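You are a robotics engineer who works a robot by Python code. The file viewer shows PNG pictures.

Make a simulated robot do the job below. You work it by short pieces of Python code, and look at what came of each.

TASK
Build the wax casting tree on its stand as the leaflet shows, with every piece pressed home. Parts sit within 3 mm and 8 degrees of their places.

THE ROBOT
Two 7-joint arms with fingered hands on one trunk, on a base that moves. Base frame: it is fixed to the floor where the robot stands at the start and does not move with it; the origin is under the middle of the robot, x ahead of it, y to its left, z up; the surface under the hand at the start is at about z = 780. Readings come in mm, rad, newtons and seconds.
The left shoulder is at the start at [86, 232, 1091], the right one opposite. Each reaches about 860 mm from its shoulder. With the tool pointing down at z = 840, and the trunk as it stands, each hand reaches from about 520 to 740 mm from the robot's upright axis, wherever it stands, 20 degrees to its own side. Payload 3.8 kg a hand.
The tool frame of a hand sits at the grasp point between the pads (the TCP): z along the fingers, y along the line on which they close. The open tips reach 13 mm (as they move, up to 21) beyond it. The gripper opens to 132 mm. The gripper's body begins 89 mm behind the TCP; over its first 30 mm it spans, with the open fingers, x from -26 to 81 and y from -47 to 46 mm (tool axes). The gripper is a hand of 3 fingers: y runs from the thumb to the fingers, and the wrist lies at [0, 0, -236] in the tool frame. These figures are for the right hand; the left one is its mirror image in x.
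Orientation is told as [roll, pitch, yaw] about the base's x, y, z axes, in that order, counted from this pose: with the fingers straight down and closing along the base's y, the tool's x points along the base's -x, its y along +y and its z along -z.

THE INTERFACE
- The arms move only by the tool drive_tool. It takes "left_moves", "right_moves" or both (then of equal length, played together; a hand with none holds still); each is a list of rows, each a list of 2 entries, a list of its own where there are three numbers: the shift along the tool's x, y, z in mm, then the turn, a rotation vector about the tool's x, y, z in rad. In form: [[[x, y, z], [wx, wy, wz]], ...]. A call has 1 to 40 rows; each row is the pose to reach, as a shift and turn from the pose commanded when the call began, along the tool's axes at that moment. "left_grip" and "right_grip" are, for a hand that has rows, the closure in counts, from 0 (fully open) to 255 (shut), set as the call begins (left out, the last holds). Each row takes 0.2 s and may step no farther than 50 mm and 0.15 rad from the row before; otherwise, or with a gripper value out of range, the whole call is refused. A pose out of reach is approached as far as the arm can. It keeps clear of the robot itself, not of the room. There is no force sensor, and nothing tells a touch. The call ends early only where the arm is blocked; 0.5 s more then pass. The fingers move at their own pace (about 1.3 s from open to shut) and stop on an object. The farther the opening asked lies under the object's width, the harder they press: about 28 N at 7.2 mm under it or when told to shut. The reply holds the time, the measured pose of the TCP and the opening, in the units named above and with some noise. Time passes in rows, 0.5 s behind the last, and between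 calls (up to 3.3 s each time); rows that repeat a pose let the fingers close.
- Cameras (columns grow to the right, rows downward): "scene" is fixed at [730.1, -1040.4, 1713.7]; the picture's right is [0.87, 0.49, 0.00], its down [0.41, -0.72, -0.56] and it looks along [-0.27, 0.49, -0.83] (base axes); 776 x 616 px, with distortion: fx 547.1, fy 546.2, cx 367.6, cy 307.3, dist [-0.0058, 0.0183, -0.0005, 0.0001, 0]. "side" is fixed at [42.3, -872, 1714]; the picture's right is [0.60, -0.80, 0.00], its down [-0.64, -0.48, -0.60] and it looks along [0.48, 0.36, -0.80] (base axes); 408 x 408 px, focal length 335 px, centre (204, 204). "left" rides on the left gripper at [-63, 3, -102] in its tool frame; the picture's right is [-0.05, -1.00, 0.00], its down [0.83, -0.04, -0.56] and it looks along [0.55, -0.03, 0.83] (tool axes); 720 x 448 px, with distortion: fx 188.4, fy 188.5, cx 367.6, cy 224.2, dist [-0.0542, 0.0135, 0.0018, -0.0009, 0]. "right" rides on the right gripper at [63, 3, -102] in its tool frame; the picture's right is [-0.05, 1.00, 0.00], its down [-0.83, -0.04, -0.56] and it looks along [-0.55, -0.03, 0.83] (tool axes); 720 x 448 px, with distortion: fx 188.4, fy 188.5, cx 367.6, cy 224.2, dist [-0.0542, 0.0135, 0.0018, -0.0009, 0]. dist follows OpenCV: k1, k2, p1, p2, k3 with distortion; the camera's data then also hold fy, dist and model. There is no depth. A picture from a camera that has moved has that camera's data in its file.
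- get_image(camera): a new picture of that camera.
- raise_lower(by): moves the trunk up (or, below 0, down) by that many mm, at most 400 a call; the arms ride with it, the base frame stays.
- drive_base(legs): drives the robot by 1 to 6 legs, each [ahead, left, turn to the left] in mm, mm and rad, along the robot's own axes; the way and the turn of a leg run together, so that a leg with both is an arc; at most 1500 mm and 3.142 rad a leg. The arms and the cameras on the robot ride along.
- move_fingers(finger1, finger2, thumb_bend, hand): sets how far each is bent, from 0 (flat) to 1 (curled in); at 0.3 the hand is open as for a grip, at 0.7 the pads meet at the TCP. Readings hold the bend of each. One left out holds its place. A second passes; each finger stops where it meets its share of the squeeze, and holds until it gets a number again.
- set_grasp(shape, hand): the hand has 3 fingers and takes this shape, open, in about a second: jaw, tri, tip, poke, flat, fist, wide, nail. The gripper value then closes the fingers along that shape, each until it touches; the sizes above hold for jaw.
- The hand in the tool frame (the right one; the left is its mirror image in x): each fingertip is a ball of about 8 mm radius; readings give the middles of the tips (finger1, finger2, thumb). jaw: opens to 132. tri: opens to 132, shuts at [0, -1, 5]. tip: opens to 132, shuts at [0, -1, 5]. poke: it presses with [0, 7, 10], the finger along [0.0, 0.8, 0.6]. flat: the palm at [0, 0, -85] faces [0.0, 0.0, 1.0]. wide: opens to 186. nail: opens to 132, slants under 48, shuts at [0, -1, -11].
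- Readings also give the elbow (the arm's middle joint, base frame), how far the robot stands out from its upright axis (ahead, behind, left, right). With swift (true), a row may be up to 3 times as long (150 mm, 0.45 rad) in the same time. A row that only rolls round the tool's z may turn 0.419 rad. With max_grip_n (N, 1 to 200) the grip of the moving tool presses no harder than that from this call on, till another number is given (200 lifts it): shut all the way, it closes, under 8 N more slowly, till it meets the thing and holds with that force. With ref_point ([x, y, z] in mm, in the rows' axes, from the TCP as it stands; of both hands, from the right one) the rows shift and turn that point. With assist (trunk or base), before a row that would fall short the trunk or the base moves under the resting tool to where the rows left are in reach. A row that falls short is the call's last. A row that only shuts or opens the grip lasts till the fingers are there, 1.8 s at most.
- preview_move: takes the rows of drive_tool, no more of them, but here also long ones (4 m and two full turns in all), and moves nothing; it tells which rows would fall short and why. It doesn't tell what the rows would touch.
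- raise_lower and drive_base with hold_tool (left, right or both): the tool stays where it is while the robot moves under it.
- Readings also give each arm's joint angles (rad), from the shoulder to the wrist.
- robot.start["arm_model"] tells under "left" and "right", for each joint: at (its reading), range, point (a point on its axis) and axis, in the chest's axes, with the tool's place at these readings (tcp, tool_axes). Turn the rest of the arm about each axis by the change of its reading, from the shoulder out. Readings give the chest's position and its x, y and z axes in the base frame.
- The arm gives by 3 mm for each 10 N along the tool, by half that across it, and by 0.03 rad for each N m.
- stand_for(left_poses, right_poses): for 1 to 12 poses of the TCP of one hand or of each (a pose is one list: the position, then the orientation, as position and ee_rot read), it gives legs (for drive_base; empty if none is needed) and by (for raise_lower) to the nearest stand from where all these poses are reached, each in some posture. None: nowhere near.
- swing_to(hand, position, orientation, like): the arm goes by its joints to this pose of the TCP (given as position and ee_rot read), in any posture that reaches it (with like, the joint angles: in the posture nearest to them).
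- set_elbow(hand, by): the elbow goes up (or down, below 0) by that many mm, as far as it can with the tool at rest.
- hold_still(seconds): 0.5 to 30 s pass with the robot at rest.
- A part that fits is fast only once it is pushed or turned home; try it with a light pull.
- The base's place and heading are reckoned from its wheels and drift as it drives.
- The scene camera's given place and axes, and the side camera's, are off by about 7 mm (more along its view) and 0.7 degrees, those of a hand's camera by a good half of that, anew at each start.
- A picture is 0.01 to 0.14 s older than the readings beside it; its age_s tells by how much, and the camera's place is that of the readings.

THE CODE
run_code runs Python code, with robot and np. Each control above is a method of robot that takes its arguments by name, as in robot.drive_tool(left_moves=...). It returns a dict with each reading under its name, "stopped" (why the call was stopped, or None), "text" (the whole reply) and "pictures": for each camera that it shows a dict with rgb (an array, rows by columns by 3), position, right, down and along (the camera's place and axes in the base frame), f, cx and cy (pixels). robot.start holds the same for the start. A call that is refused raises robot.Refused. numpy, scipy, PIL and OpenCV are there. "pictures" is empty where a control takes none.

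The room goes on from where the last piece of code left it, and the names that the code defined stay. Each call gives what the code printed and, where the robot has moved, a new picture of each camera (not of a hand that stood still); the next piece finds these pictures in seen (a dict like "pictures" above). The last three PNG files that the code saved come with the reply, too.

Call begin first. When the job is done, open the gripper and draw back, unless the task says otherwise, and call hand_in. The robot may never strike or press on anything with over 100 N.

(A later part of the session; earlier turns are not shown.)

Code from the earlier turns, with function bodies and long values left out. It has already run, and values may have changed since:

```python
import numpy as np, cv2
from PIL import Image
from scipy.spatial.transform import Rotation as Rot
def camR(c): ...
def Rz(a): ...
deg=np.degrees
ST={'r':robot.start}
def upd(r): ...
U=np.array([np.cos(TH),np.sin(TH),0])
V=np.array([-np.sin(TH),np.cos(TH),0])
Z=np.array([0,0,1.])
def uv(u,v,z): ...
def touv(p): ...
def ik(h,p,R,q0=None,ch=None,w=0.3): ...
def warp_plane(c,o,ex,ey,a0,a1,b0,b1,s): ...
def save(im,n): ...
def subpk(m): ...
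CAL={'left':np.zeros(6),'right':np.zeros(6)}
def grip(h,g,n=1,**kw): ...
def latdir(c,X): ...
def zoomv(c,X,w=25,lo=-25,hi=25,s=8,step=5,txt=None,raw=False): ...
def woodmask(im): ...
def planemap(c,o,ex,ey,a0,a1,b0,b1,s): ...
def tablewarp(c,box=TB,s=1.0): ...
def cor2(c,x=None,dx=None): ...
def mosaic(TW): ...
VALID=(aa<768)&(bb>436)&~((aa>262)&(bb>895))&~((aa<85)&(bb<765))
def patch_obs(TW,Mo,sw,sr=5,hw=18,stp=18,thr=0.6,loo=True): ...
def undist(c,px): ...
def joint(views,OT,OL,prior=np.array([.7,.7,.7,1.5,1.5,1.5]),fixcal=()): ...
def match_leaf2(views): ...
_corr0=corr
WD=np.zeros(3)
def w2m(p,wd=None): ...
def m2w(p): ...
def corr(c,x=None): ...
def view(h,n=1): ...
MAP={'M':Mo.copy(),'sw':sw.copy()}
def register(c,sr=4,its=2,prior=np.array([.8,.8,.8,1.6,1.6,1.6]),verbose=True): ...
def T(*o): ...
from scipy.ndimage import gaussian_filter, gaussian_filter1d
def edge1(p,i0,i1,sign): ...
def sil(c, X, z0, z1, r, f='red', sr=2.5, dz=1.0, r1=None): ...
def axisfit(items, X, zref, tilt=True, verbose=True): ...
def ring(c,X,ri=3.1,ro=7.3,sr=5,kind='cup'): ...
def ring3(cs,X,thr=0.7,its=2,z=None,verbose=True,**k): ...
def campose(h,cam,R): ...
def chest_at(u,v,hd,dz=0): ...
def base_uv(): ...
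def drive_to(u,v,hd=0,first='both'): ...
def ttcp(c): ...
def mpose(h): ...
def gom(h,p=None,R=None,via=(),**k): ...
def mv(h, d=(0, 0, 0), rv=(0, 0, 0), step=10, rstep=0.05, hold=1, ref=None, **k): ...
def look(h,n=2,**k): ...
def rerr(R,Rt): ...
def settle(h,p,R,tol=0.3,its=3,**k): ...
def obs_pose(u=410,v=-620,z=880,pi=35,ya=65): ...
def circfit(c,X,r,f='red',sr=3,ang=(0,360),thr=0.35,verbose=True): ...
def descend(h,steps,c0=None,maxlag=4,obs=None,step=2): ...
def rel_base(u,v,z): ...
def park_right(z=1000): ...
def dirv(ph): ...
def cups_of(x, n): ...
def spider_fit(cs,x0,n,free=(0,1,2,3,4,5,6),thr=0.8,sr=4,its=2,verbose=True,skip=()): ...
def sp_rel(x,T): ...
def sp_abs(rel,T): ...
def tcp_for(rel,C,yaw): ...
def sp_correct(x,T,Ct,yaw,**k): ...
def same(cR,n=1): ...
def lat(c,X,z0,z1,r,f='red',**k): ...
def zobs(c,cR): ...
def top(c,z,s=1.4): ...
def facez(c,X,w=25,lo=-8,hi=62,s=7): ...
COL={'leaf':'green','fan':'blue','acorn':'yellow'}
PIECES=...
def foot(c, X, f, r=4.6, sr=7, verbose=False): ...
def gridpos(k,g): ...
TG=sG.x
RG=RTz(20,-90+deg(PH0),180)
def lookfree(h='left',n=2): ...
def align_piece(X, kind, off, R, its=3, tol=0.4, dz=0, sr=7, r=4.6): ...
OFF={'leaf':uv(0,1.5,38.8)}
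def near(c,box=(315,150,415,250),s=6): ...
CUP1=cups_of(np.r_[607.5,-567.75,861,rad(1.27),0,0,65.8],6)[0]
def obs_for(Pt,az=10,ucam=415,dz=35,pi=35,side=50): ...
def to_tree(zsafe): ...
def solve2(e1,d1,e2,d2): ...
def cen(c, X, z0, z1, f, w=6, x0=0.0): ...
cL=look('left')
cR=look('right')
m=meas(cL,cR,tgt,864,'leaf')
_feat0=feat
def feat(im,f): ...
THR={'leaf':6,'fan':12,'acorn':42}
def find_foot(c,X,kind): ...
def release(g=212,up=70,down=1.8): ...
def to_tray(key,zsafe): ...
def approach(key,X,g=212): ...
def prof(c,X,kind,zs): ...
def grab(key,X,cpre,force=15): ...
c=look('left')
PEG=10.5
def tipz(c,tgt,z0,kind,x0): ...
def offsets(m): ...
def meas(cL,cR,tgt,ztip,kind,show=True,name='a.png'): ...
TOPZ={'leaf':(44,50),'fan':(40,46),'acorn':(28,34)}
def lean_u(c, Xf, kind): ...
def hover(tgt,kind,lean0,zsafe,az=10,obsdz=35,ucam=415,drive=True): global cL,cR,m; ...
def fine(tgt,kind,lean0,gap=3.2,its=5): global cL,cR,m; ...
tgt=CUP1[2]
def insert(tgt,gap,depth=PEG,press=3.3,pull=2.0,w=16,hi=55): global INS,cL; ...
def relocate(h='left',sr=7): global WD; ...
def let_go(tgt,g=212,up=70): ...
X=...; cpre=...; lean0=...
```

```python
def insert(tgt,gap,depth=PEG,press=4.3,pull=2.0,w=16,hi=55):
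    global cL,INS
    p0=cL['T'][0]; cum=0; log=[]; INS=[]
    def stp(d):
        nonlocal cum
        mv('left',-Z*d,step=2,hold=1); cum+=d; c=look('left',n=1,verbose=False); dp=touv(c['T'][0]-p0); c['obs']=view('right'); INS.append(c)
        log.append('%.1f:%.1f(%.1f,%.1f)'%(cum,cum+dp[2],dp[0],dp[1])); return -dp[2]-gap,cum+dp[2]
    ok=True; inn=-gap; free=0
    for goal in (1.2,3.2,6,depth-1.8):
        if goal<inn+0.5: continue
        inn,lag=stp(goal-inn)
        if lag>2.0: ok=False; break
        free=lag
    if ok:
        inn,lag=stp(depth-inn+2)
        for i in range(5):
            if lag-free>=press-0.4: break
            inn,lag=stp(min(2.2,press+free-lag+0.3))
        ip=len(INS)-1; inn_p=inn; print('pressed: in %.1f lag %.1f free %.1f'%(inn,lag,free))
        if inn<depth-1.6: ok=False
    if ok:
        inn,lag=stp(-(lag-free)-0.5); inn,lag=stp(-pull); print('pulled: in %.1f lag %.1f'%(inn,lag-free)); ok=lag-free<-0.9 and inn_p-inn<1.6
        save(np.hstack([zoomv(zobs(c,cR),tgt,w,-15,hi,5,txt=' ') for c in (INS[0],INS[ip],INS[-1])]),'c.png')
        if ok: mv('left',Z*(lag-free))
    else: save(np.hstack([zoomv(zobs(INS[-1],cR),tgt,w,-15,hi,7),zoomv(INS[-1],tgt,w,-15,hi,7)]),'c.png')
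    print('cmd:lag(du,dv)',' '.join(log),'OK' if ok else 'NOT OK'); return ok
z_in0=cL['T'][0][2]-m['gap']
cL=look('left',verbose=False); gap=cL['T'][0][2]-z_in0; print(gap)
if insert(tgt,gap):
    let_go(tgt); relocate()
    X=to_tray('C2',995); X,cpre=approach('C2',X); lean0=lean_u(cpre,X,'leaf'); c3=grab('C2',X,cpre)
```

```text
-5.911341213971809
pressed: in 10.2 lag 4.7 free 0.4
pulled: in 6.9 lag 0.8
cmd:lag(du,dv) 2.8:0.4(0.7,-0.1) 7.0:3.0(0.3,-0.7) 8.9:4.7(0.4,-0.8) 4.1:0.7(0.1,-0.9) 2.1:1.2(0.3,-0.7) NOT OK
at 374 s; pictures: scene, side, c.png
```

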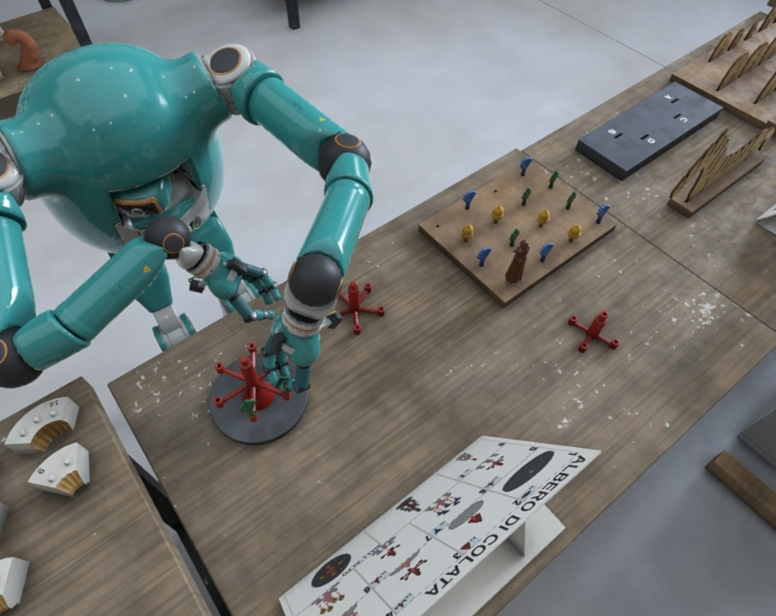

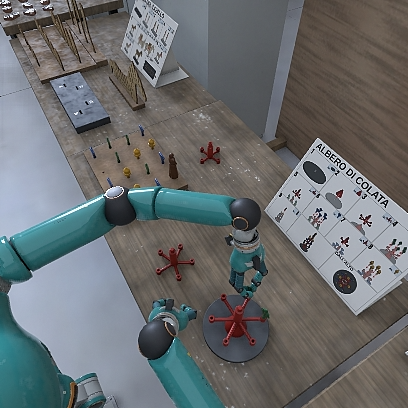

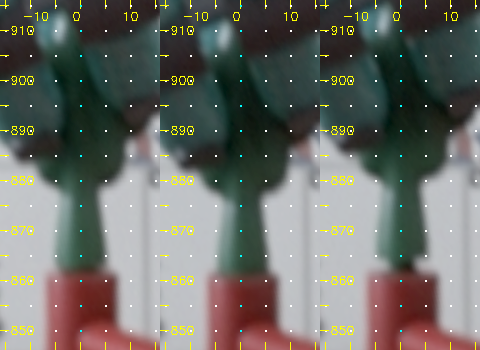

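```python
cL=look('left',verbose=False); gap=cL['T'][0][2]-z_in0; print(gap)
cs=descend('left',[2,3,2.5],c0=cL,maxlag=3.8,obs='right')
upd(robot.hold_still(seconds=3)); c=look('left',verbose=False); print(touv(c['T'][0]-cL['T'][0]),'in',z_in0-c['T'][0][2])
cp=look('right',verbose=False)
save(np.hstack([zoomv(cp,tgt,20,-15,55,10),zoomv(c,tgt,20,-15,55,10)]),'a.png')
cs3=descend('left',[-2.5,-2,-1.2,-1],c0=c,maxlag=99,obs='right')
```

```text
-6.8532485350856405
cmd 2.0 moved [ 0.15 -0.15 -2.16] z 899.9 lag -0.2 rot [0.01 0.   0.03] open 1.9 tips z [5.1 4.7 4.2]
cmd 5.0 moved [-0.2  -0.53 -3.3 ] z 898.8 lag 1.7 rot [-0.05 -0.12  0.01] open 2.3 tips z [5.1 4.7 4.2]
cmd 7.5 moved [-0.1  -0.53 -3.69] z 898.4 lag 3.8 rot [-0.16 -0.17 -0.01] open 2.4 tips z [5.1 4.7 4.2]
[-0.14 -0.51 -3.67] in 10.521022819882319
cmd -2.5 moved [0.01 0.06 0.21] z 898.6 lag -2.3 rot [0.05 0.07 0.01] open 2.4 tips z [5.1 4.7 4.2]
cmd -4.5 moved [-0.02  0.14  0.56] z 899.0 lag -3.9 rot [0.14 0.12 0.  ] open 2.4 tips z [5.1 4.7 4.2]
cmd -5.7 moved [-0.1   0.15  0.77] z 899.2 lag -4.9 rot [0.18 0.16 0.01] open 2.4 tips z [5.1 4.7 4.2]
cmd -6.7 moved [-0.11  0.14  1.03] z 899.4 lag -5.7 rot [0.24 0.19 0.02] open 2.4 tips z [5.1 4.7 4.2]
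at 381 s; pictures: scene, side, a.png
```

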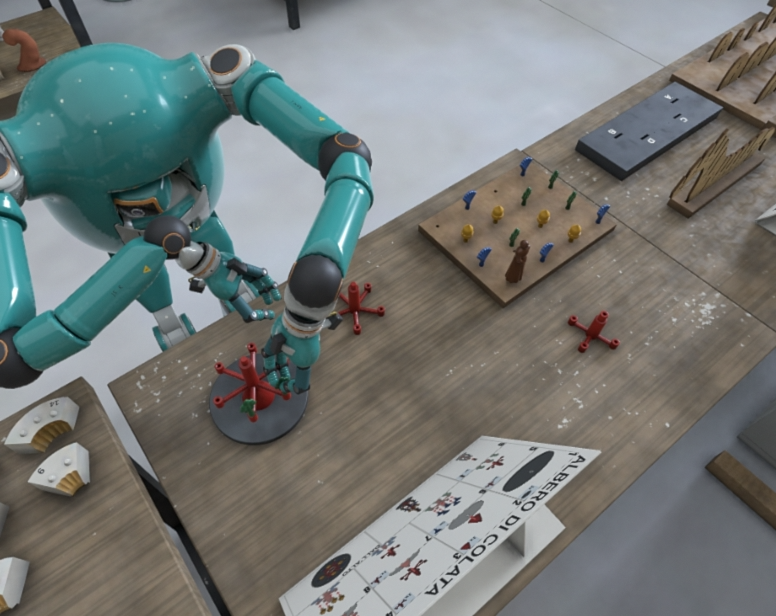

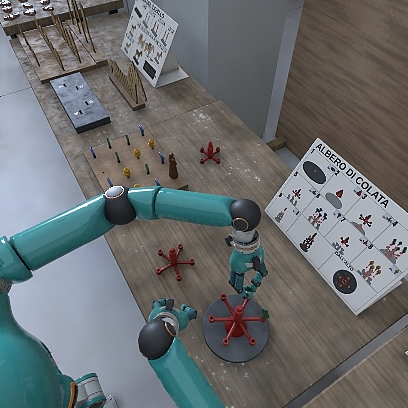

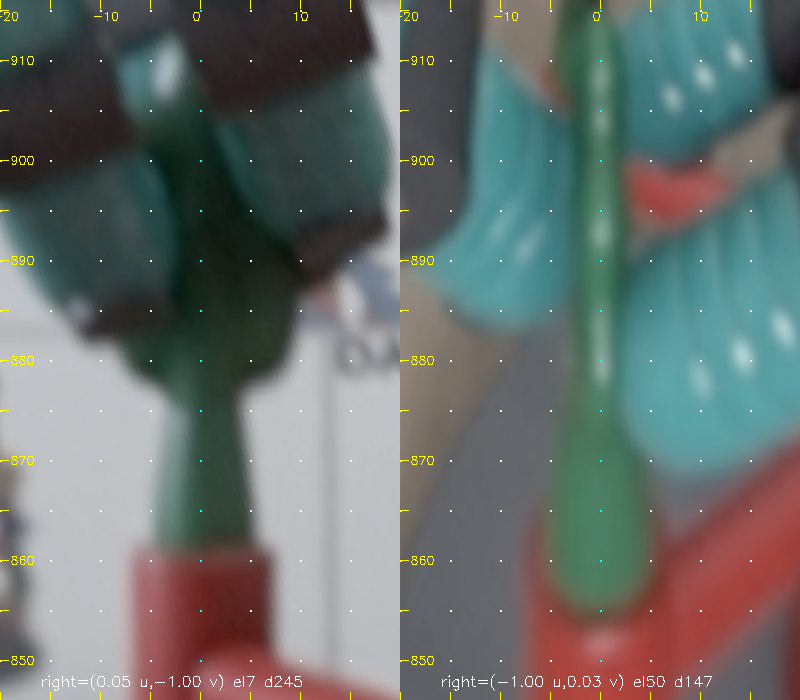

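```python
def insert(tgt,gap,depth=PEG,press=4.2,pull=2.2,w=16,hi=55,tries=2):
    global cL,INS
    p0=cL['T'][0]; cum=0; log=[]; INS=[]
    def stp(d):
        nonlocal cum
        mv('left',-Z*d,step=2,hold=1); cum+=d; c=look('left',n=1,verbose=False); dp=touv(c['T'][0]-p0); c['obs']=view('right'); INS.append(c)
        log.append('%.1f:%.1f(%.1f,%.1f)'%(cum,cum+dp[2],dp[0],dp[1])); return -dp[2]-gap,cum+dp[2]
    ok=True; inn=-gap; free=0
    for goal in (1.2,3.2,6,depth-1.8):
        if goal<inn+0.5: continue
        inn,lag=stp(goal-inn)
        if lag>2.0: ok=False; break
        free=lag
    if ok:
      for tr in range(tries):
        inn,lag=stp(depth-inn+2)
        for i in range(5):
            if lag-free>=press-0.4: break
            inn,lag=stp(min(2.2,press+free-lag+0.3))
        upd(robot.hold_still(seconds=3.5))
        ip=len(INS)-1; inn_p=inn; print('pressed: in %.1f lag %.1f free %.1f'%(inn,lag,free))
        if inn<depth-1.6: ok=False; break
        inn,lag=stp(-(lag-free)-0.5); inn,lag=stp(-pull); print('pulled: in %.1f lag %.1f'%(inn,lag-free)); ok=lag-free<-0.9 and inn_p-inn<1.6
        if ok: mv('left',Z*(lag-free)); break
        free=lag; press+=0.7
    if ok: save(np.hstack([zoomv(zobs(c,cR),tgt,w,-15,hi,5,txt=' ') for c in (INS[ip],INS[-1])]),'c.png')
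    else: save(np.hstack([zoomv(zobs(INS[-1],cR),tgt,w,-15,hi,7),zoomv(INS[-1],tgt,w,-15,hi,7)]),'c.png')
    print('cmd:lag(du,dv)',' '.join(log),'OK' if ok else 'NOT OK'); return ok
def fetch(key,zsafe,g=212,force=15):
    global X,cpre,lean0,c3
    X=to_tray(key,zsafe); X,cpre=approach(key,X,g); lean0=lean_u(cpre,X,PIECES[key][0]); c3=grab(key,X,cpre,force)
save(zoomv(zobs(cs3[-1],cp),tgt,16,-15,55,5,txt=' '),'c.png')
mv('left',-Z*1.8); let_go(tgt); relocate()
fetch('C2',995)
tgt=CUP1[0]; hover(tgt,'leaf',lean0,995,az=8)
```

```text
relocate: coarse [0.7  1.17] shift [ 1.42  0.14 -0.8 ] mrad [ 2.09 -1.1  -8.53] sd 0.19
  short by [ 2.08 -0.15 -2.2 ] 0.0 
base [ 46.5  -11.24  -0.81]
base [ 62.29 -17.3   -0.75]
expected [620.26  53.85 802.4 ] found [627.54  55.06 802.4 ]
 foot [627.49  55.5  802.4 ] q 0.97 err [ 6.56  2.14 -5.14] [-0.01  0.08 -0.16]
 foot [627.26  53.63 802.4 ] q 0.98 err [-0.4  -0.62 -0.82] [ 0.03 -0.   -0.1 ]
 foot [626.98  54.29 802.4 ] q 0.98 err [-0.02  0.27 -0.26] [-0.05  0.09 -0.32]
closed 1.8 [[-11.9, 9.5, 5.0], [12.0, 7.9, 4.9], [0.6, -8.7, 4.3]]
lifted [ 2.48 -0.01 29.81] 1.8
base [ 38.83 -74.41  -1.04]
base [  38.39 -536.05    0.16]
relocate: coarse [-8.42 -4.9 ] shift [-7.77 -5.47 -0.38] mrad [-0.5   0.06 -5.81] sd 0.19
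  short by [-2.93  3.16 -0.28] 0.19108231332862566 
L: cup 0.14(q0.97) peg -1.75 w5.3 stem -1.50 | R: cup 0.71 G 0.41 w14.0 peg -0.65 G -0.65 w5.4 stem -0.75 tip 877.6 (877.2) => 1.89 1.71
lean 2.1 deg
L: cup 0.14(q0.89) peg 0.50 w3.8 stem 0.40 | R: cup 0.71 G 0.36 w13.9 peg 1.25 G 1.30 w6.9 stem 0.65 tip 863.0 (867.7) => -0.36 -0.89
L: cup 0.04(q0.76) peg -0.20 w4.7 stem -0.25 | R: cup 0.75 G 0.35 w14.0 peg 0.35 G -0.05 w5.3 stem 0.10 tip 864.9 (865.2) => 0.24 1.15
L: cup 0.14(q0.77) peg 0.25 w4.3 stem 0.20 | R: cup 0.70 G 0.40 w14.0 peg 0.85 G 0.45 w5.5 stem 0.60 tip 863.0 (865.1) => -0.11 0.60
L: cup 0.15(q0.81) peg -0.20 w4.1 stem -0.45 | R: cup 0.77 G 0.47 w14.0 peg 1.60 G 0.95 w6.1 stem 1.50 tip 863.0 (865.0) => 0.35 -1.18
L: cup 0.12(q0.78) peg 0.35 w4.3 stem 0.30 | R: cup 0.76 G 0.46 w14.0 peg 1.00 G 0.65 w5.7 stem 0.80 tip 863.2 (865.1) => -0.23 0.46
gap 2.2 lean -0.4
at 424 s; pictures: scene, right, left, side, c.png, b.png, a.png
```

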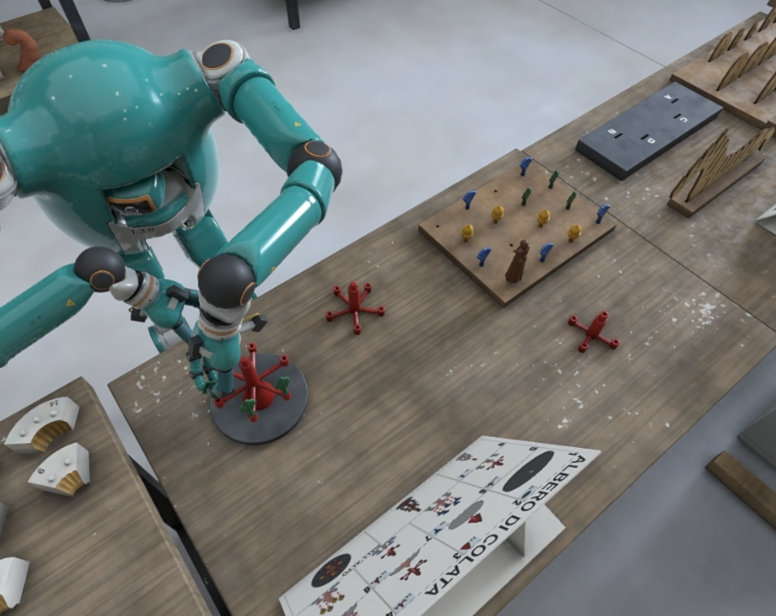

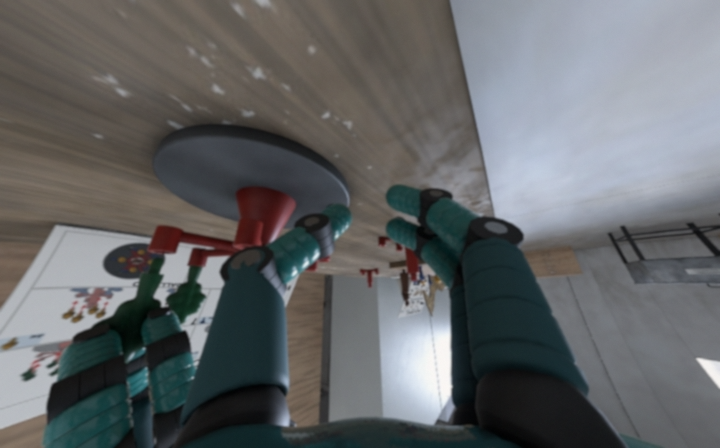

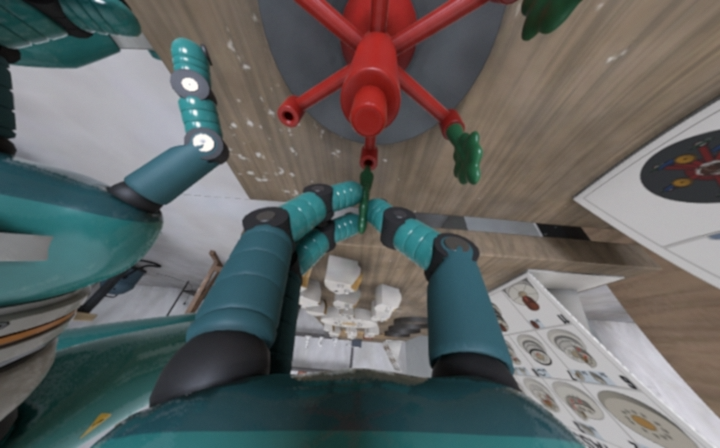

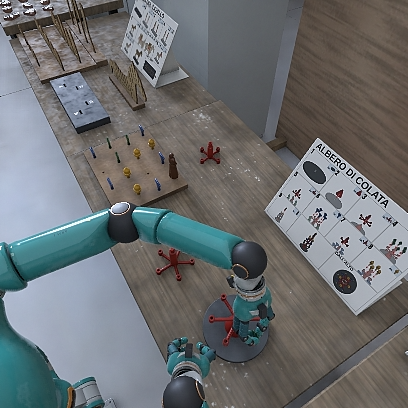

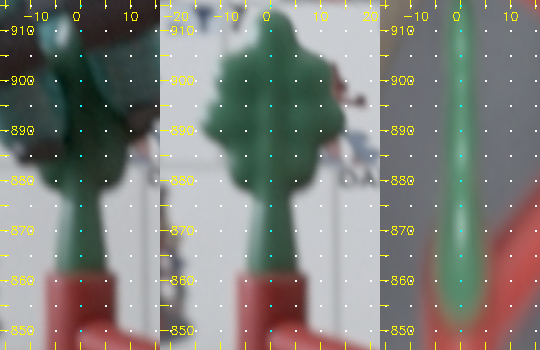

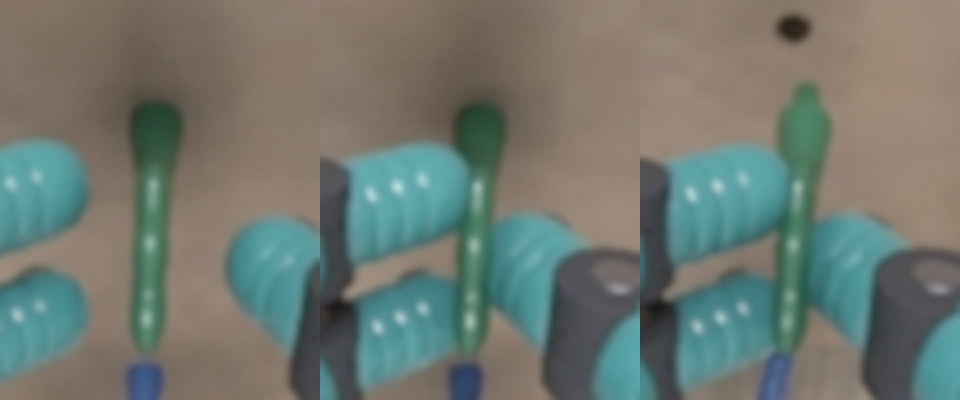

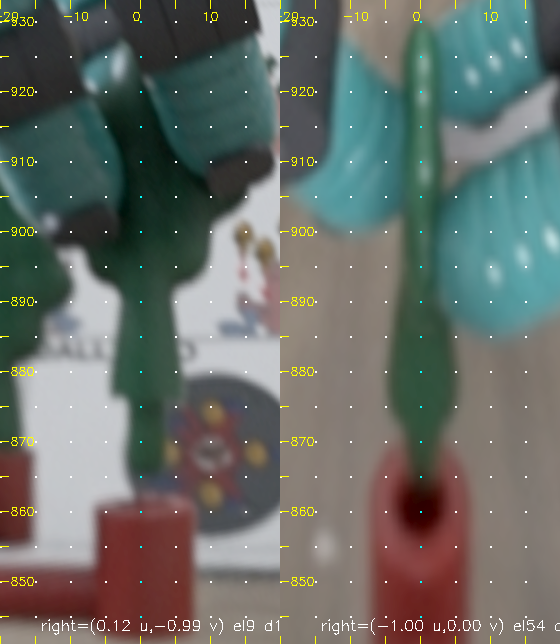

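```python
def bar(c,X,z0,z1,r,x0=0.,sr=2.5,r1=None):
    cc=corr(c); e,d=latdir(cc,X); s=10; w=r+sr+2
    im=warp_plane(cc,np.array([X[0],X[1],0.]),e,Z,x0-w,x0+w,z0,z1,s).astype(np.float32)
    im=gaussian_filter(im,(5,1.5,0)); g=np.gradient(im,axis=1)
    r_,g_,b_=g[...,0],g[...,1],g[...,2]; y=(r_+g_+b_)/3; G=np.sqrt(y**2+4*((r_-y)**2+(g_-y)**2+(b_-y)**2)).mean(0)
    xs=np.arange(-sr,sr+1e-6,0.05); ax=np.arange(len(G))/s-w
    sc=np.sqrt(np.interp(xs-r,ax,G)*np.interp(xs+r,ax,G)); k=np.argmax(sc); return x0+xs[k],sc[k]*s
def tipz(c,tgt,z0,kind,x0):
    cc=corr(c); e,d=latdir(cc,tgt); s=10
    F=gaussian_filter1d(feat(warp_plane(cc,tgt*[1,1,0],e,Z,x0-1.5,x0+1.5,z0-4,z0+4,s),COL[kind]+'2').mean(1),3); F=np.maximum(F,0); k,g=edge1(F,12,68,-1)
    return z0+4-k/s
def meas(cL,cR,tgt,ztip,kind,show=True,name='a.png',rcup=6.95):
    f=COL[kind]; eL,_=latdir(corr(cL),tgt); eR,_=latdir(corr(cR),tgt)
    Y,q=ring(cL,tgt,sr=3); cupL=(Y-tgt)@eL if q>0.72 else np.nan
    cupR,gc=bar(cR,tgt,tgt[2]-7,tgt[2]-2.5,rcup,sr=3)
    sL=cen(cL,tgt,ztip+8,ztip+12,f+'2',11)[0]; sR=cen(cR,tgt,ztip+12,ztip+18,f,11)[0]
    pL=cen(cL,tgt,ztip+1,ztip+4,f+'2',6,x0=sL); pRc=cen(cR,tgt,ztip+2,ztip+6.5,f,6,x0=sR)[0]
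    pR,gp=bar(cR,tgt,ztip+2.5,ztip+7,2.5,x0=sR+0.3,sr=1.6); sRb,_=bar(cR,tgt,ztip+12.5,ztip+16,4.6,x0=sR+0.3,sr=1.6)
    zt=tipz(cR,tgt,ztip,kind,pR)
    m=dict(eL=eL,eR=eR,zt=zt); m['dL']=(cupL if np.isfinite(cupL) else 0.08)-(pL[0]*2+sL)/3; m['dR']=cupR-(np.median([pR,sRb,pRc+0.4])+pR)/2
    print('L: cup %.2f(q%.2f) peg %.2f stem %.2f | R: cup %.2f peg %.2f col %.2f stem %.2f tip %.1f (%.1f) => %.2f %.2f'%(cupL,q,pL[0],sL,cupR,pR,pRc,sRb,zt,ztip,m['dL'],m['dR']))
    if show: save(np.hstack([zoomv(cR,tgt,20,-15,68,7),zoomv(cL,tgt,20,-15,68,7)]),name)
    return m
def fine(tgt,kind,lean0,gap=3.3,its=5):
    global cL,cR,m
    for i in range(its):
        cL=look('left',verbose=False); cR=look('right',verbose=False); zt=cL['T'][0][2]-OFF[kind][2]-PEG+0.5; m=meas(cL,cR,tgt,zt,kind)
        if np.isfinite(m['zt']) and abs(m['zt']-zt)<2: zt=(m['zt']*2+zt)/3
        m['gap']=zt-tgt[2]; d=solve2(m['eL'],m['dL'],m['eR'],m['dR']); assert np.linalg.norm(d)<4; m['err']=np.linalg.norm(d)
        if (np.linalg.norm(d)<0.42 and m['gap']<gap+1.5) or i==its-1: break
        mv('left',d*(0.6 if i else 0.9)+Z*(gap-m['gap'])*(1 if m['gap']>gap+0.9 or m['gap']<2 else 0),step=3,hold=2)
    print('gap %.1f err %.2f lean %.1f'%(m['gap'],m['err'],deg(lean_u(cL,tgt*[1,1,0]+Z*(zt+PEG),kind)-lean0)))
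fine(tgt,'leaf',lean0)
if m['err']<0.6 and insert(tgt,m['gap']):
    let_go(tgt); fetch('B3',995)
    tgt=CUP1[3]; hover(tgt,'leaf',lean0,995,az=2)
```

```text
L: cup 0.12(q0.78) peg 0.30 stem 0.35 | R: cup 0.60 peg 0.75 col 1.05 stem 0.95 tip 865.5 (865.6) => -0.20 -0.25
gap 4.5 err 0.34 lean -0.2
pressed: in 11.3 lag 4.1 free -0.4
pulled: in 10.2 lag -1.6
cmd:lag(du,dv) 5.7:-0.5(0.1,0.3) 7.3:0.1(0.4,0.8) 10.6:-0.3(-0.0,0.9) 13.0:-0.4(0.1,0.8) 16.7:1.3(0.4,0.4) 18.9:3.0(0.2,0.1) 19.9:4.1(0.3,0.1) 14.9:-0.3(0.5,0.4) 12.7:-2.0(0.4,0.6) OK
base [39.   85.52 -0.31]
  short by [-0.78 -2.31  1.9 ] 0.2957669198384138 
expected [547.49 161.86 802.4 ] found [545.62 161.87 802.4 ]
 foot [545.66 161.95 802.4 ] q 0.98 err [-1.24 -0.46 -5.84] [ 0.18 -0.17 -0.12]
 foot [546.53 161.92 802.4 ] q 0.98 err [ 0.28 -0.14  2.04] [ 0.14 -0.07 -0.07]
 foot [546.7  163.25 802.4 ] q 0.98 err [-0.66  0.33 -0.18] [ 0.16 -0.07 -0.05]
 foot [546.64 162.21 802.4 ] q 0.98 err [ 1.75  0.18 -1.29] [ 0.23 -0.07 -0.12]
 foot [547.23 162.41 802.4 ] q 0.98 err [-0.19 -0.8  -0.39] [ 0.11 -0.06 -0.07]
closed 1.9 [[-11.8, 7.5, 5.9], [12.1, 7.4, 5.2], [0.4, -9.0, 3.7]]
lifted [ 1.73 -1.2  28.58] 1.8
base [  41.77 -519.87   -0.14]
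relocate: coarse [ 3.23 -7.11] shift [ 3.84 -7.17 -0.35] mrad [ 0.75 -0.38 -6.96] sd 0.16
L: cup -0.11(q0.96) peg -3.95 stem -3.45 | R: cup -0.05 peg -0.55 col -1.90 stem -0.75 tip 878.7 (877.2) => 3.67 0.60
lean 1.9 deg
L: cup 0.14(q0.87) peg -0.40 stem -0.35 | R: cup 0.20 peg -0.10 col -1.30 stem -0.25 tip 868.6 (868.1) => 0.52 0.37
L: cup 0.05(q0.83) peg 0.85 stem 0.80 | R: cup 0.20 peg 1.60 col 0.30 stem 1.45 tip 865.2 (864.6) => -0.79 -1.33
L: cup 0.11(q0.83) peg 0.20 stem 0.25 | R: cup 0.10 peg 0.75 col -0.70 stem 0.65 tip 865.4 (864.6) => -0.11 -0.60
L: cup 0.11(q0.82) peg 0.25 stem 0.20 | R: cup 0.10 peg 0.55 col -0.65 stem 0.45 tip 865.5 (864.6) => -0.13 -0.40
L: cup 0.10(q0.82) peg 0.20 stem 0.20 | R: cup 0.10 peg 0.75 col -0.50 stem 0.60 tip 865.4 (864.6) => -0.10 -0.58
gap 4.2 err 0.58 lean 0.5
at 475 s; pictures: scene, right, left, side, c.png, b.png, a.png
```

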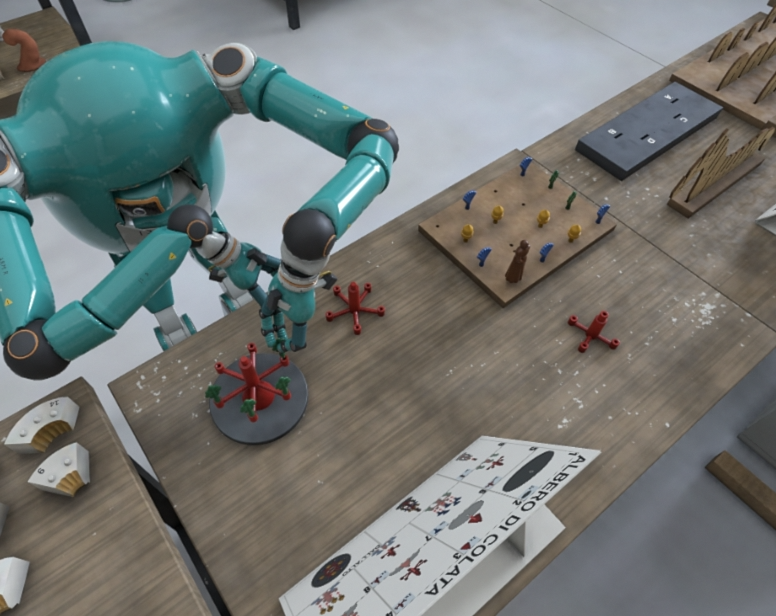

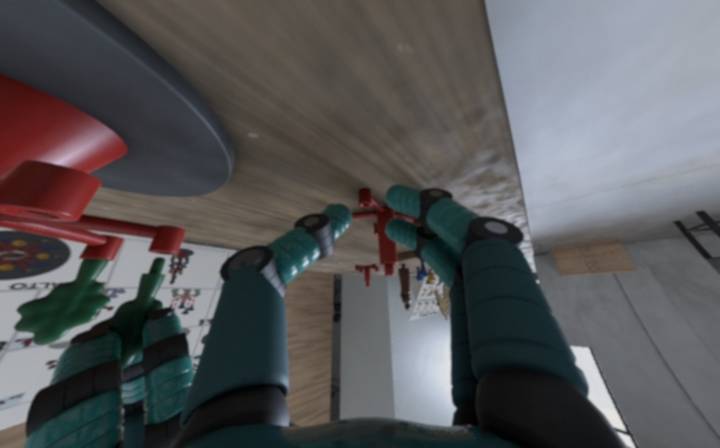

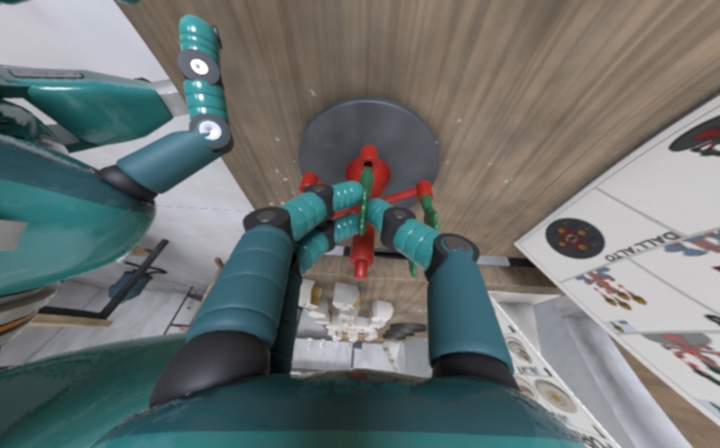

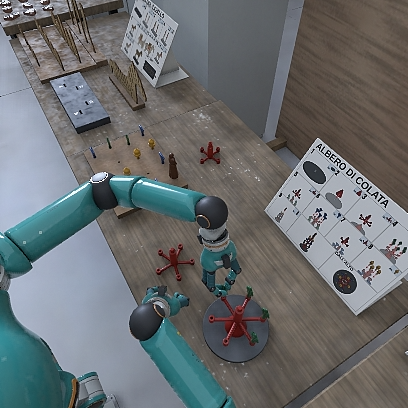

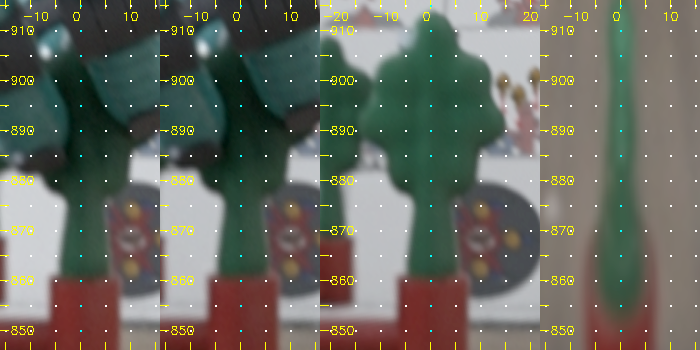

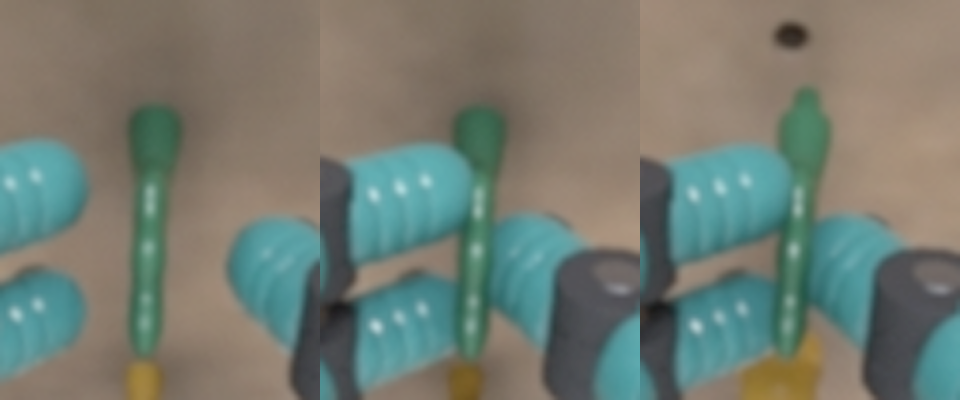

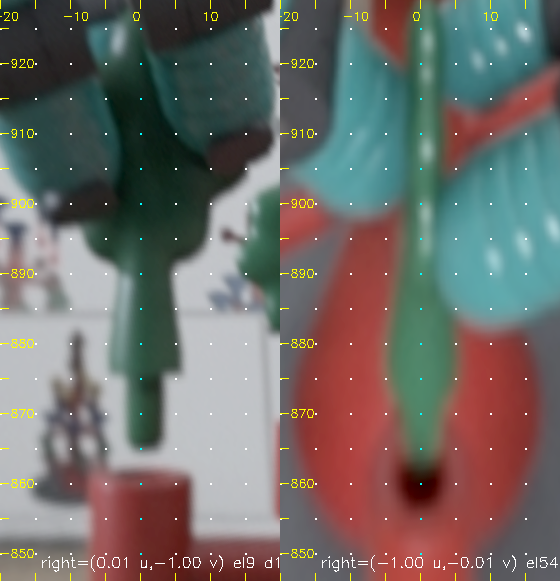

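```python
mv('left',solve2(m['eL'],m['dL'],m['eR'],m['dR'])-Z*1,hold=2); fine(tgt,'leaf',lean0,its=3)
for k,az in((5,15),(4,18)):
    p,Ro=obs_for(CUP1[k],az,372); print(touv(p),ik('right',m2w(p),Rz(-WD[2])@Ro))
if m['err']<0.6 and insert(tgt,m['gap']):
    let_go(tgt); fetch('B4',995)
    tgt=CUP1[5]; hover(tgt,'leaf',lean0,995,az=15,ucam=372)
```

```text
L: cup 0.09(q0.79) peg -0.50 stem -0.50 | R: cup 0.10 peg -0.20 col -1.60 stem -0.30 tip 864.8 (863.7) => 0.59 0.35
L: cup -0.04(q0.79) peg -0.45 stem -0.35 | R: cup 0.10 peg -0.05 col -1.50 stem -0.10 tip 864.4 (863.6) => 0.38 0.17
gap 3.1 err 0.42 lean 0.5
[ 421.25 -551.41  848.58] (array([ 1.47,  1.09, -1.  ,  2.49,  1.09, -1.19, -0.97]), np.float64(0.009078088409559855), np.float64(0.021112115016815647))
[ 416.03 -492.92  848.58] (array([ 1.69,  0.93, -1.2 ,  2.41,  1.05, -1.14, -0.85]), np.float64(0.006333261104055316), np.float64(0.10752235606347238))
pressed: in 10.8 lag 4.1 free 0.2
pulled: in 9.8 lag -1.7
cmd:lag(du,dv) 4.3:0.5(-0.8,0.5) 6.9:-0.5(-1.6,0.6) 8.6:0.4(-1.4,0.3) 12.2:0.2(-1.4,0.3) 15.8:2.3(-0.9,0.1) 18.0:4.1(-0.7,0.1) 13.6:0.3(-0.7,0.1) 11.4:-1.6(-0.8,0.2) OK
  short by [-2.11  1.44  1.9 ] 0.09157872247817991 
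base [ 30.6  160.87   0.13]
expected [545.11 251.54 802.4 ] found [542.6  251.91 802.4 ]
 foot [542.63 251.77 802.4 ] q 0.98 err [-2.69  0.93 -7.36] [ 0.02 -0.09  0.29]
 foot [543.37 252.26 802.4 ] q 0.98 err [0.51 0.46 0.14] [-0.1  -0.08  0.37]
 foot [542.73 251.02 802.4 ] q 0.98 err [-0.48 -1.06  0.09] [-0.11 -0.14  0.38]
 foot [542.35 251.65 802.4 ] q 0.98 err [0.01 0.5  0.01] [-0.01 -0.09  0.35]
closed 1.5 [[-11.7, 9.0, 5.4], [11.7, 7.9, 5.9], [0.0, -7.8, 4.2]]
lifted [ 0.97  0.89 31.06] 1.6
base [  38.2  -541.87    0.42]
relocate: coarse [ 4.56 -2.99] shift [ 4.98 -3.82 -0.76] mrad [ 0.84 -0.45 -4.49] sd 0.24
L: cup -0.04(q0.95) peg -3.45 stem -3.20 | R: cup 0.80 peg 0.15 col -1.85 stem 0.00 tip 877.0 (874.8) => 3.33 0.72
lean 2.1 deg
L: cup -0.05(q0.95) peg -0.85 stem -0.80 | R: cup 0.60 peg 0.80 col -0.20 stem 0.75 tip 870.2 (868.9) => 0.78 -0.18
L: cup 0.12(q0.81) peg -0.35 stem -0.40 | R: cup 0.70 peg 1.50 col 0.90 stem 1.45 tip 865.2 (863.8) => 0.49 -0.78
L: cup -0.10(q0.81) peg 0.45 stem 0.50 | R: cup 1.00 peg 0.80 col -0.40 stem 0.65 tip 865.1 (863.8) => -0.57 0.27
L: cup -0.01(q0.81) peg 0.50 stem 0.50 | R: cup 1.00 peg 0.80 col -0.05 stem 0.75 tip 865.1 (863.8) => -0.51 0.22
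L: cup 0.01(q0.81) peg 0.65 stem 0.65 | R: cup 0.80 peg 1.10 col 0.35 stem 1.00 tip 865.0 (863.8) => -0.64 -0.25
gap 3.6 err 0.76 lean -0.5
at 528 s; pictures: scene, right, left, side, c.png, b.png, a.png
```

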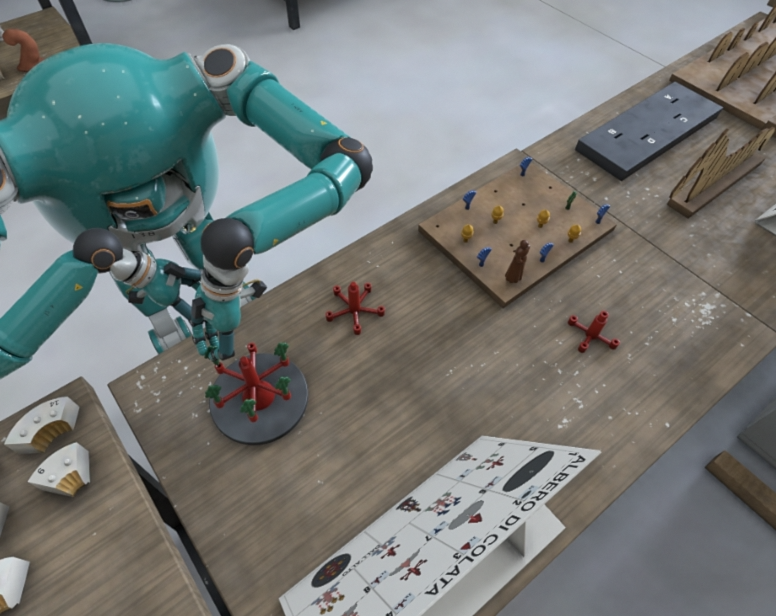

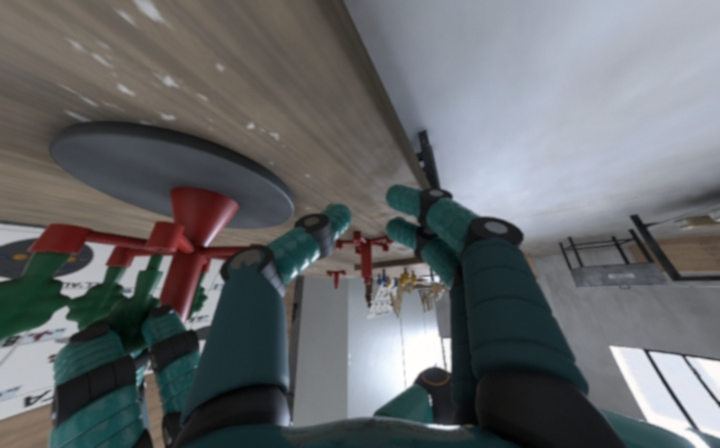

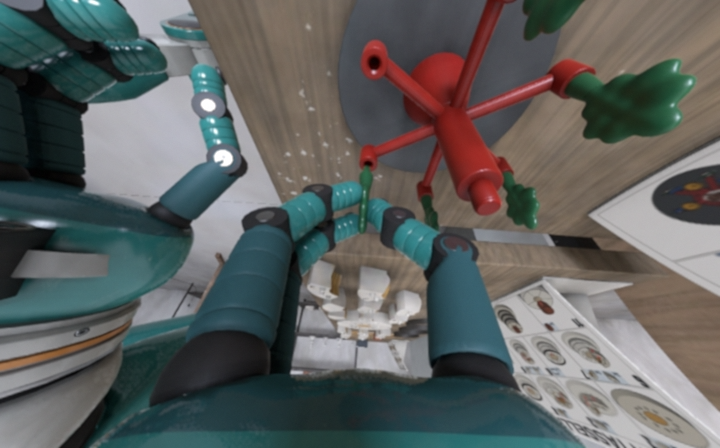

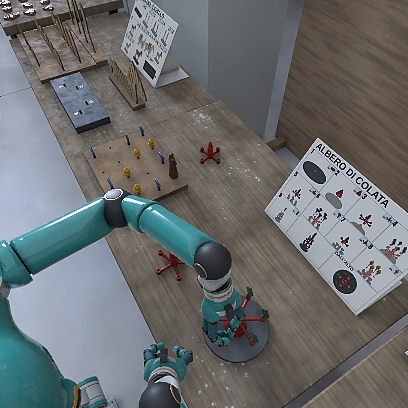

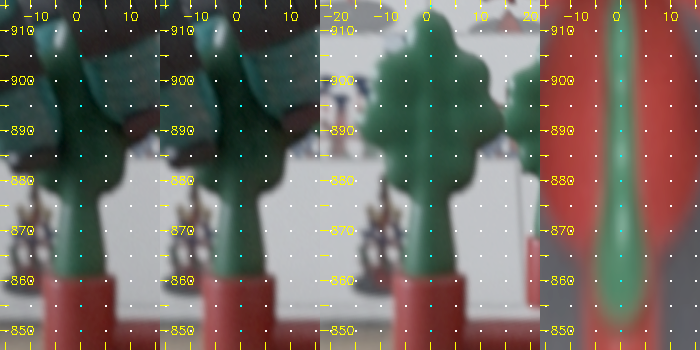

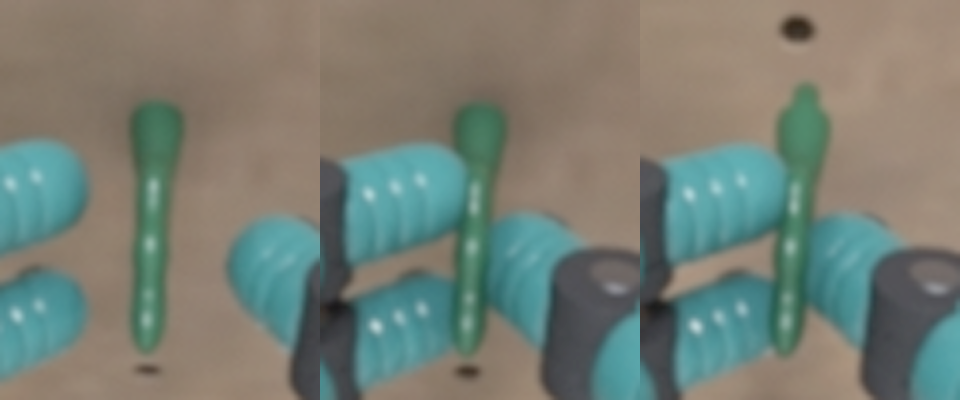

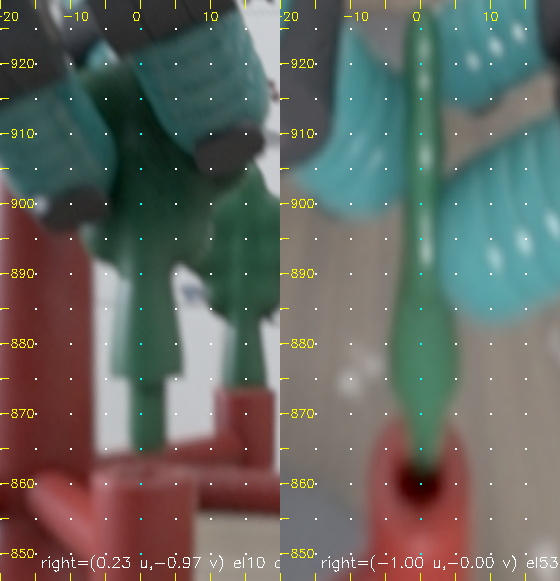

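```python
def nudge(tgt,kind):
    for i in range(3):
        if m['err']<0.55: break
        mv('left',solve2(m['eL'],m['dL'],m['eR'],m['dR'])*0.85-Z*(0.5 if m['gap']>3 else 0),hold=2); fine(tgt,kind,lean0,its=1)
nudge(tgt,'leaf')
if m['err']<0.7 and insert(tgt,m['gap']):
    let_go(tgt); fetch('C4',995)
    tgt=CUP1[4]; hover(tgt,'leaf',lean0,995,az=22,ucam=372)
```

```text
L: cup 0.04(q0.81) peg -0.05 stem -0.25 | R: cup 1.00 peg 1.85 col 1.30 stem 1.75 tip 865.2 (863.8) => 0.15 -0.80
gap 3.7 err 0.80 lean -0.4
L: cup 0.04(q0.78) peg 0.15 stem 0.00 | R: cup 0.80 peg 0.50 col -0.35 stem 0.35 tip 864.3 (862.8) => -0.06 0.37
gap 2.8 err 0.38 lean -0.4
pressed: in 10.8 lag 4.6 free 0.7
pulled: in 9.9 lag -1.8
cmd:lag(du,dv) 4.0:-0.3(0.2,0.2) 5.7:0.3(0.1,0.2) 9.1:-0.2(0.9,-0.3) 11.3:0.7(0.4,-0.0) 16.0:2.9(0.1,-0.4) 18.2:4.6(0.1,-0.5) 13.8:0.9(0.1,-0.2) 11.6:-1.1(-0.1,-0.2) OK
  short by [ 0.5  1.6 -2.7] 0.05729577951308251 
  short by [  8.65   2.2  -16.8 ] 0.3148591114665504 time_s: 544.0
left_position: [288.4, -741.3, 991.9]
left_ee_rot: [0.037, 0.353, 1.237]
left_opening: 22.8
left_shape: jaw
left_bend: [0.63, 0.64, 0.63]
left_fingertips: [[-11.9, 18.9, 5.5], [12.4, 18.7, 5.9], [0.3, -20.2, 3.7]]
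left_joint angles: [2.0, 0.661, -0.916, 1.503, 1.705, -1.623, -1.803]
le
  short by [  31.48  147.8  -112.  ] 10.58432150150351 time_s: 544.7
left_position: [288.8, -742.9, 992.4]
left_ee_rot: [0.037, 0.353, 1.237]
left_opening: 22.8
left_shape: jaw
left_bend: [0.63, 0.64, 0.63]
left_fingertips: [[-11.9, 18.9, 5.5], [12.4, 18.7, 5.9], [0.3, -20.2, 3.7]]
left_joint angles: [2.0, 0.66, -0.916, 1.503, 1.705, -1.621, -1.803]
lef
base [ 35.02 164.32   1.28]
base [ 55.63 168.66   0.13]
expected [615.5  233.22 802.4 ] found [618.3  230.35 802.4 ]
 foot [618.3 230.5 802.4] q 0.98 err [ 2.85 -2.29 -7.57] [0.13 0.28 0.02]
 foot [617.52 230.21 802.4 ] q 0.98 err [ 0.3  -0.59 -1.27] [0.13 0.27 0.04]
 foot [617.01 231.22 802.4 ] q 0.99 err [0.98 2.   0.66] [0.22 0.18 0.07]
 foot [618.34 231.39 802.4 ] q 0.98 err [-0.9  -0.19  0.04] [ 0.13  0.22 -0.03]
 foot [617.12 229.91 802.4 ] q 0.99 err [-0.13 -0.75  0.15] [0.17 0.23 0.02]
closed 1.8 [[-11.6, 10.1, 4.8], [12.3, 8.7, 5.7], [-0.2, -8.4, 3.9]]
lifted [ 0.23  0.52 29.36] 1.8
base [  41.8  -551.28    0.76]
relocate: coarse [2.91 0.21] shift [ 1.75  0.39 -0.36] mrad [-0.54 -3.62 -1.61] sd 0.22
STOPPED: stopped in row 3 (right hand): the arm was blocked; the commanded pose is now the measured one
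  short by [-13.14 -34.51  45.82] 4.501899799558724 time_s: 574.8
left_position: [310.5, -676.9, 993.3]
left_ee_rot: [0.002, 0.352, 1.229]
left_opening: 1.8
left_shape: jaw
left_bend: [0.69, 0.7, 0.7]
left_fingertips: [[-12.9, 9.3, 4.8], [12.3, 8.7, 5.7], [-0.2, -8.4, 3.9]]
left_joint angles: [1.906, 0.829, -0.834, 1.649, 1.721, -1.662, -1.852]
left_
L: cup 0.04(q0.96) peg -2.45 stem -2.20 | R: cup 0.10 peg 2.45 col 2.10 stem 2.05 tip nan (875.4) => 2.41 -2.35
lean 1.6 deg
L: cup 0.06(q0.95) peg -0.05 stem -0.15 | R: cup 0.20 peg -0.95 col -1.05 stem -0.35 tip 872.3 (870.1) => 0.14 1.00
L: cup -0.12(q0.82) peg -0.55 stem -0.70 | R: cup 0.30 peg 0.40 col 0.55 stem 0.70 tip 866.3 (863.8) => 0.48 -0.25
L: cup -0.11(q0.80) peg -0.80 stem -0.95 | R: cup 0.30 peg 0.35 col 0.60 stem 0.75 tip 866.3 (863.4) => 0.74 -0.25
L: cup -0.09(q0.81) peg -0.80 stem -0.95 | R: cup 0.30 peg 0.35 col 0.60 stem 0.75 tip 866.1 (863.5) => 0.76 -0.25
L: cup 0.12(q0.81) peg 0.10 stem -0.05 | R: cup 0.30 peg -0.25 col -0.00 stem 0.55 tip 866.5 (864.1) => 0.07 0.22
gap 3.1 err 0.31 lean 0.1
at 581 s; pictures: scene, right, left, side, c.png, b.png, a.png
```

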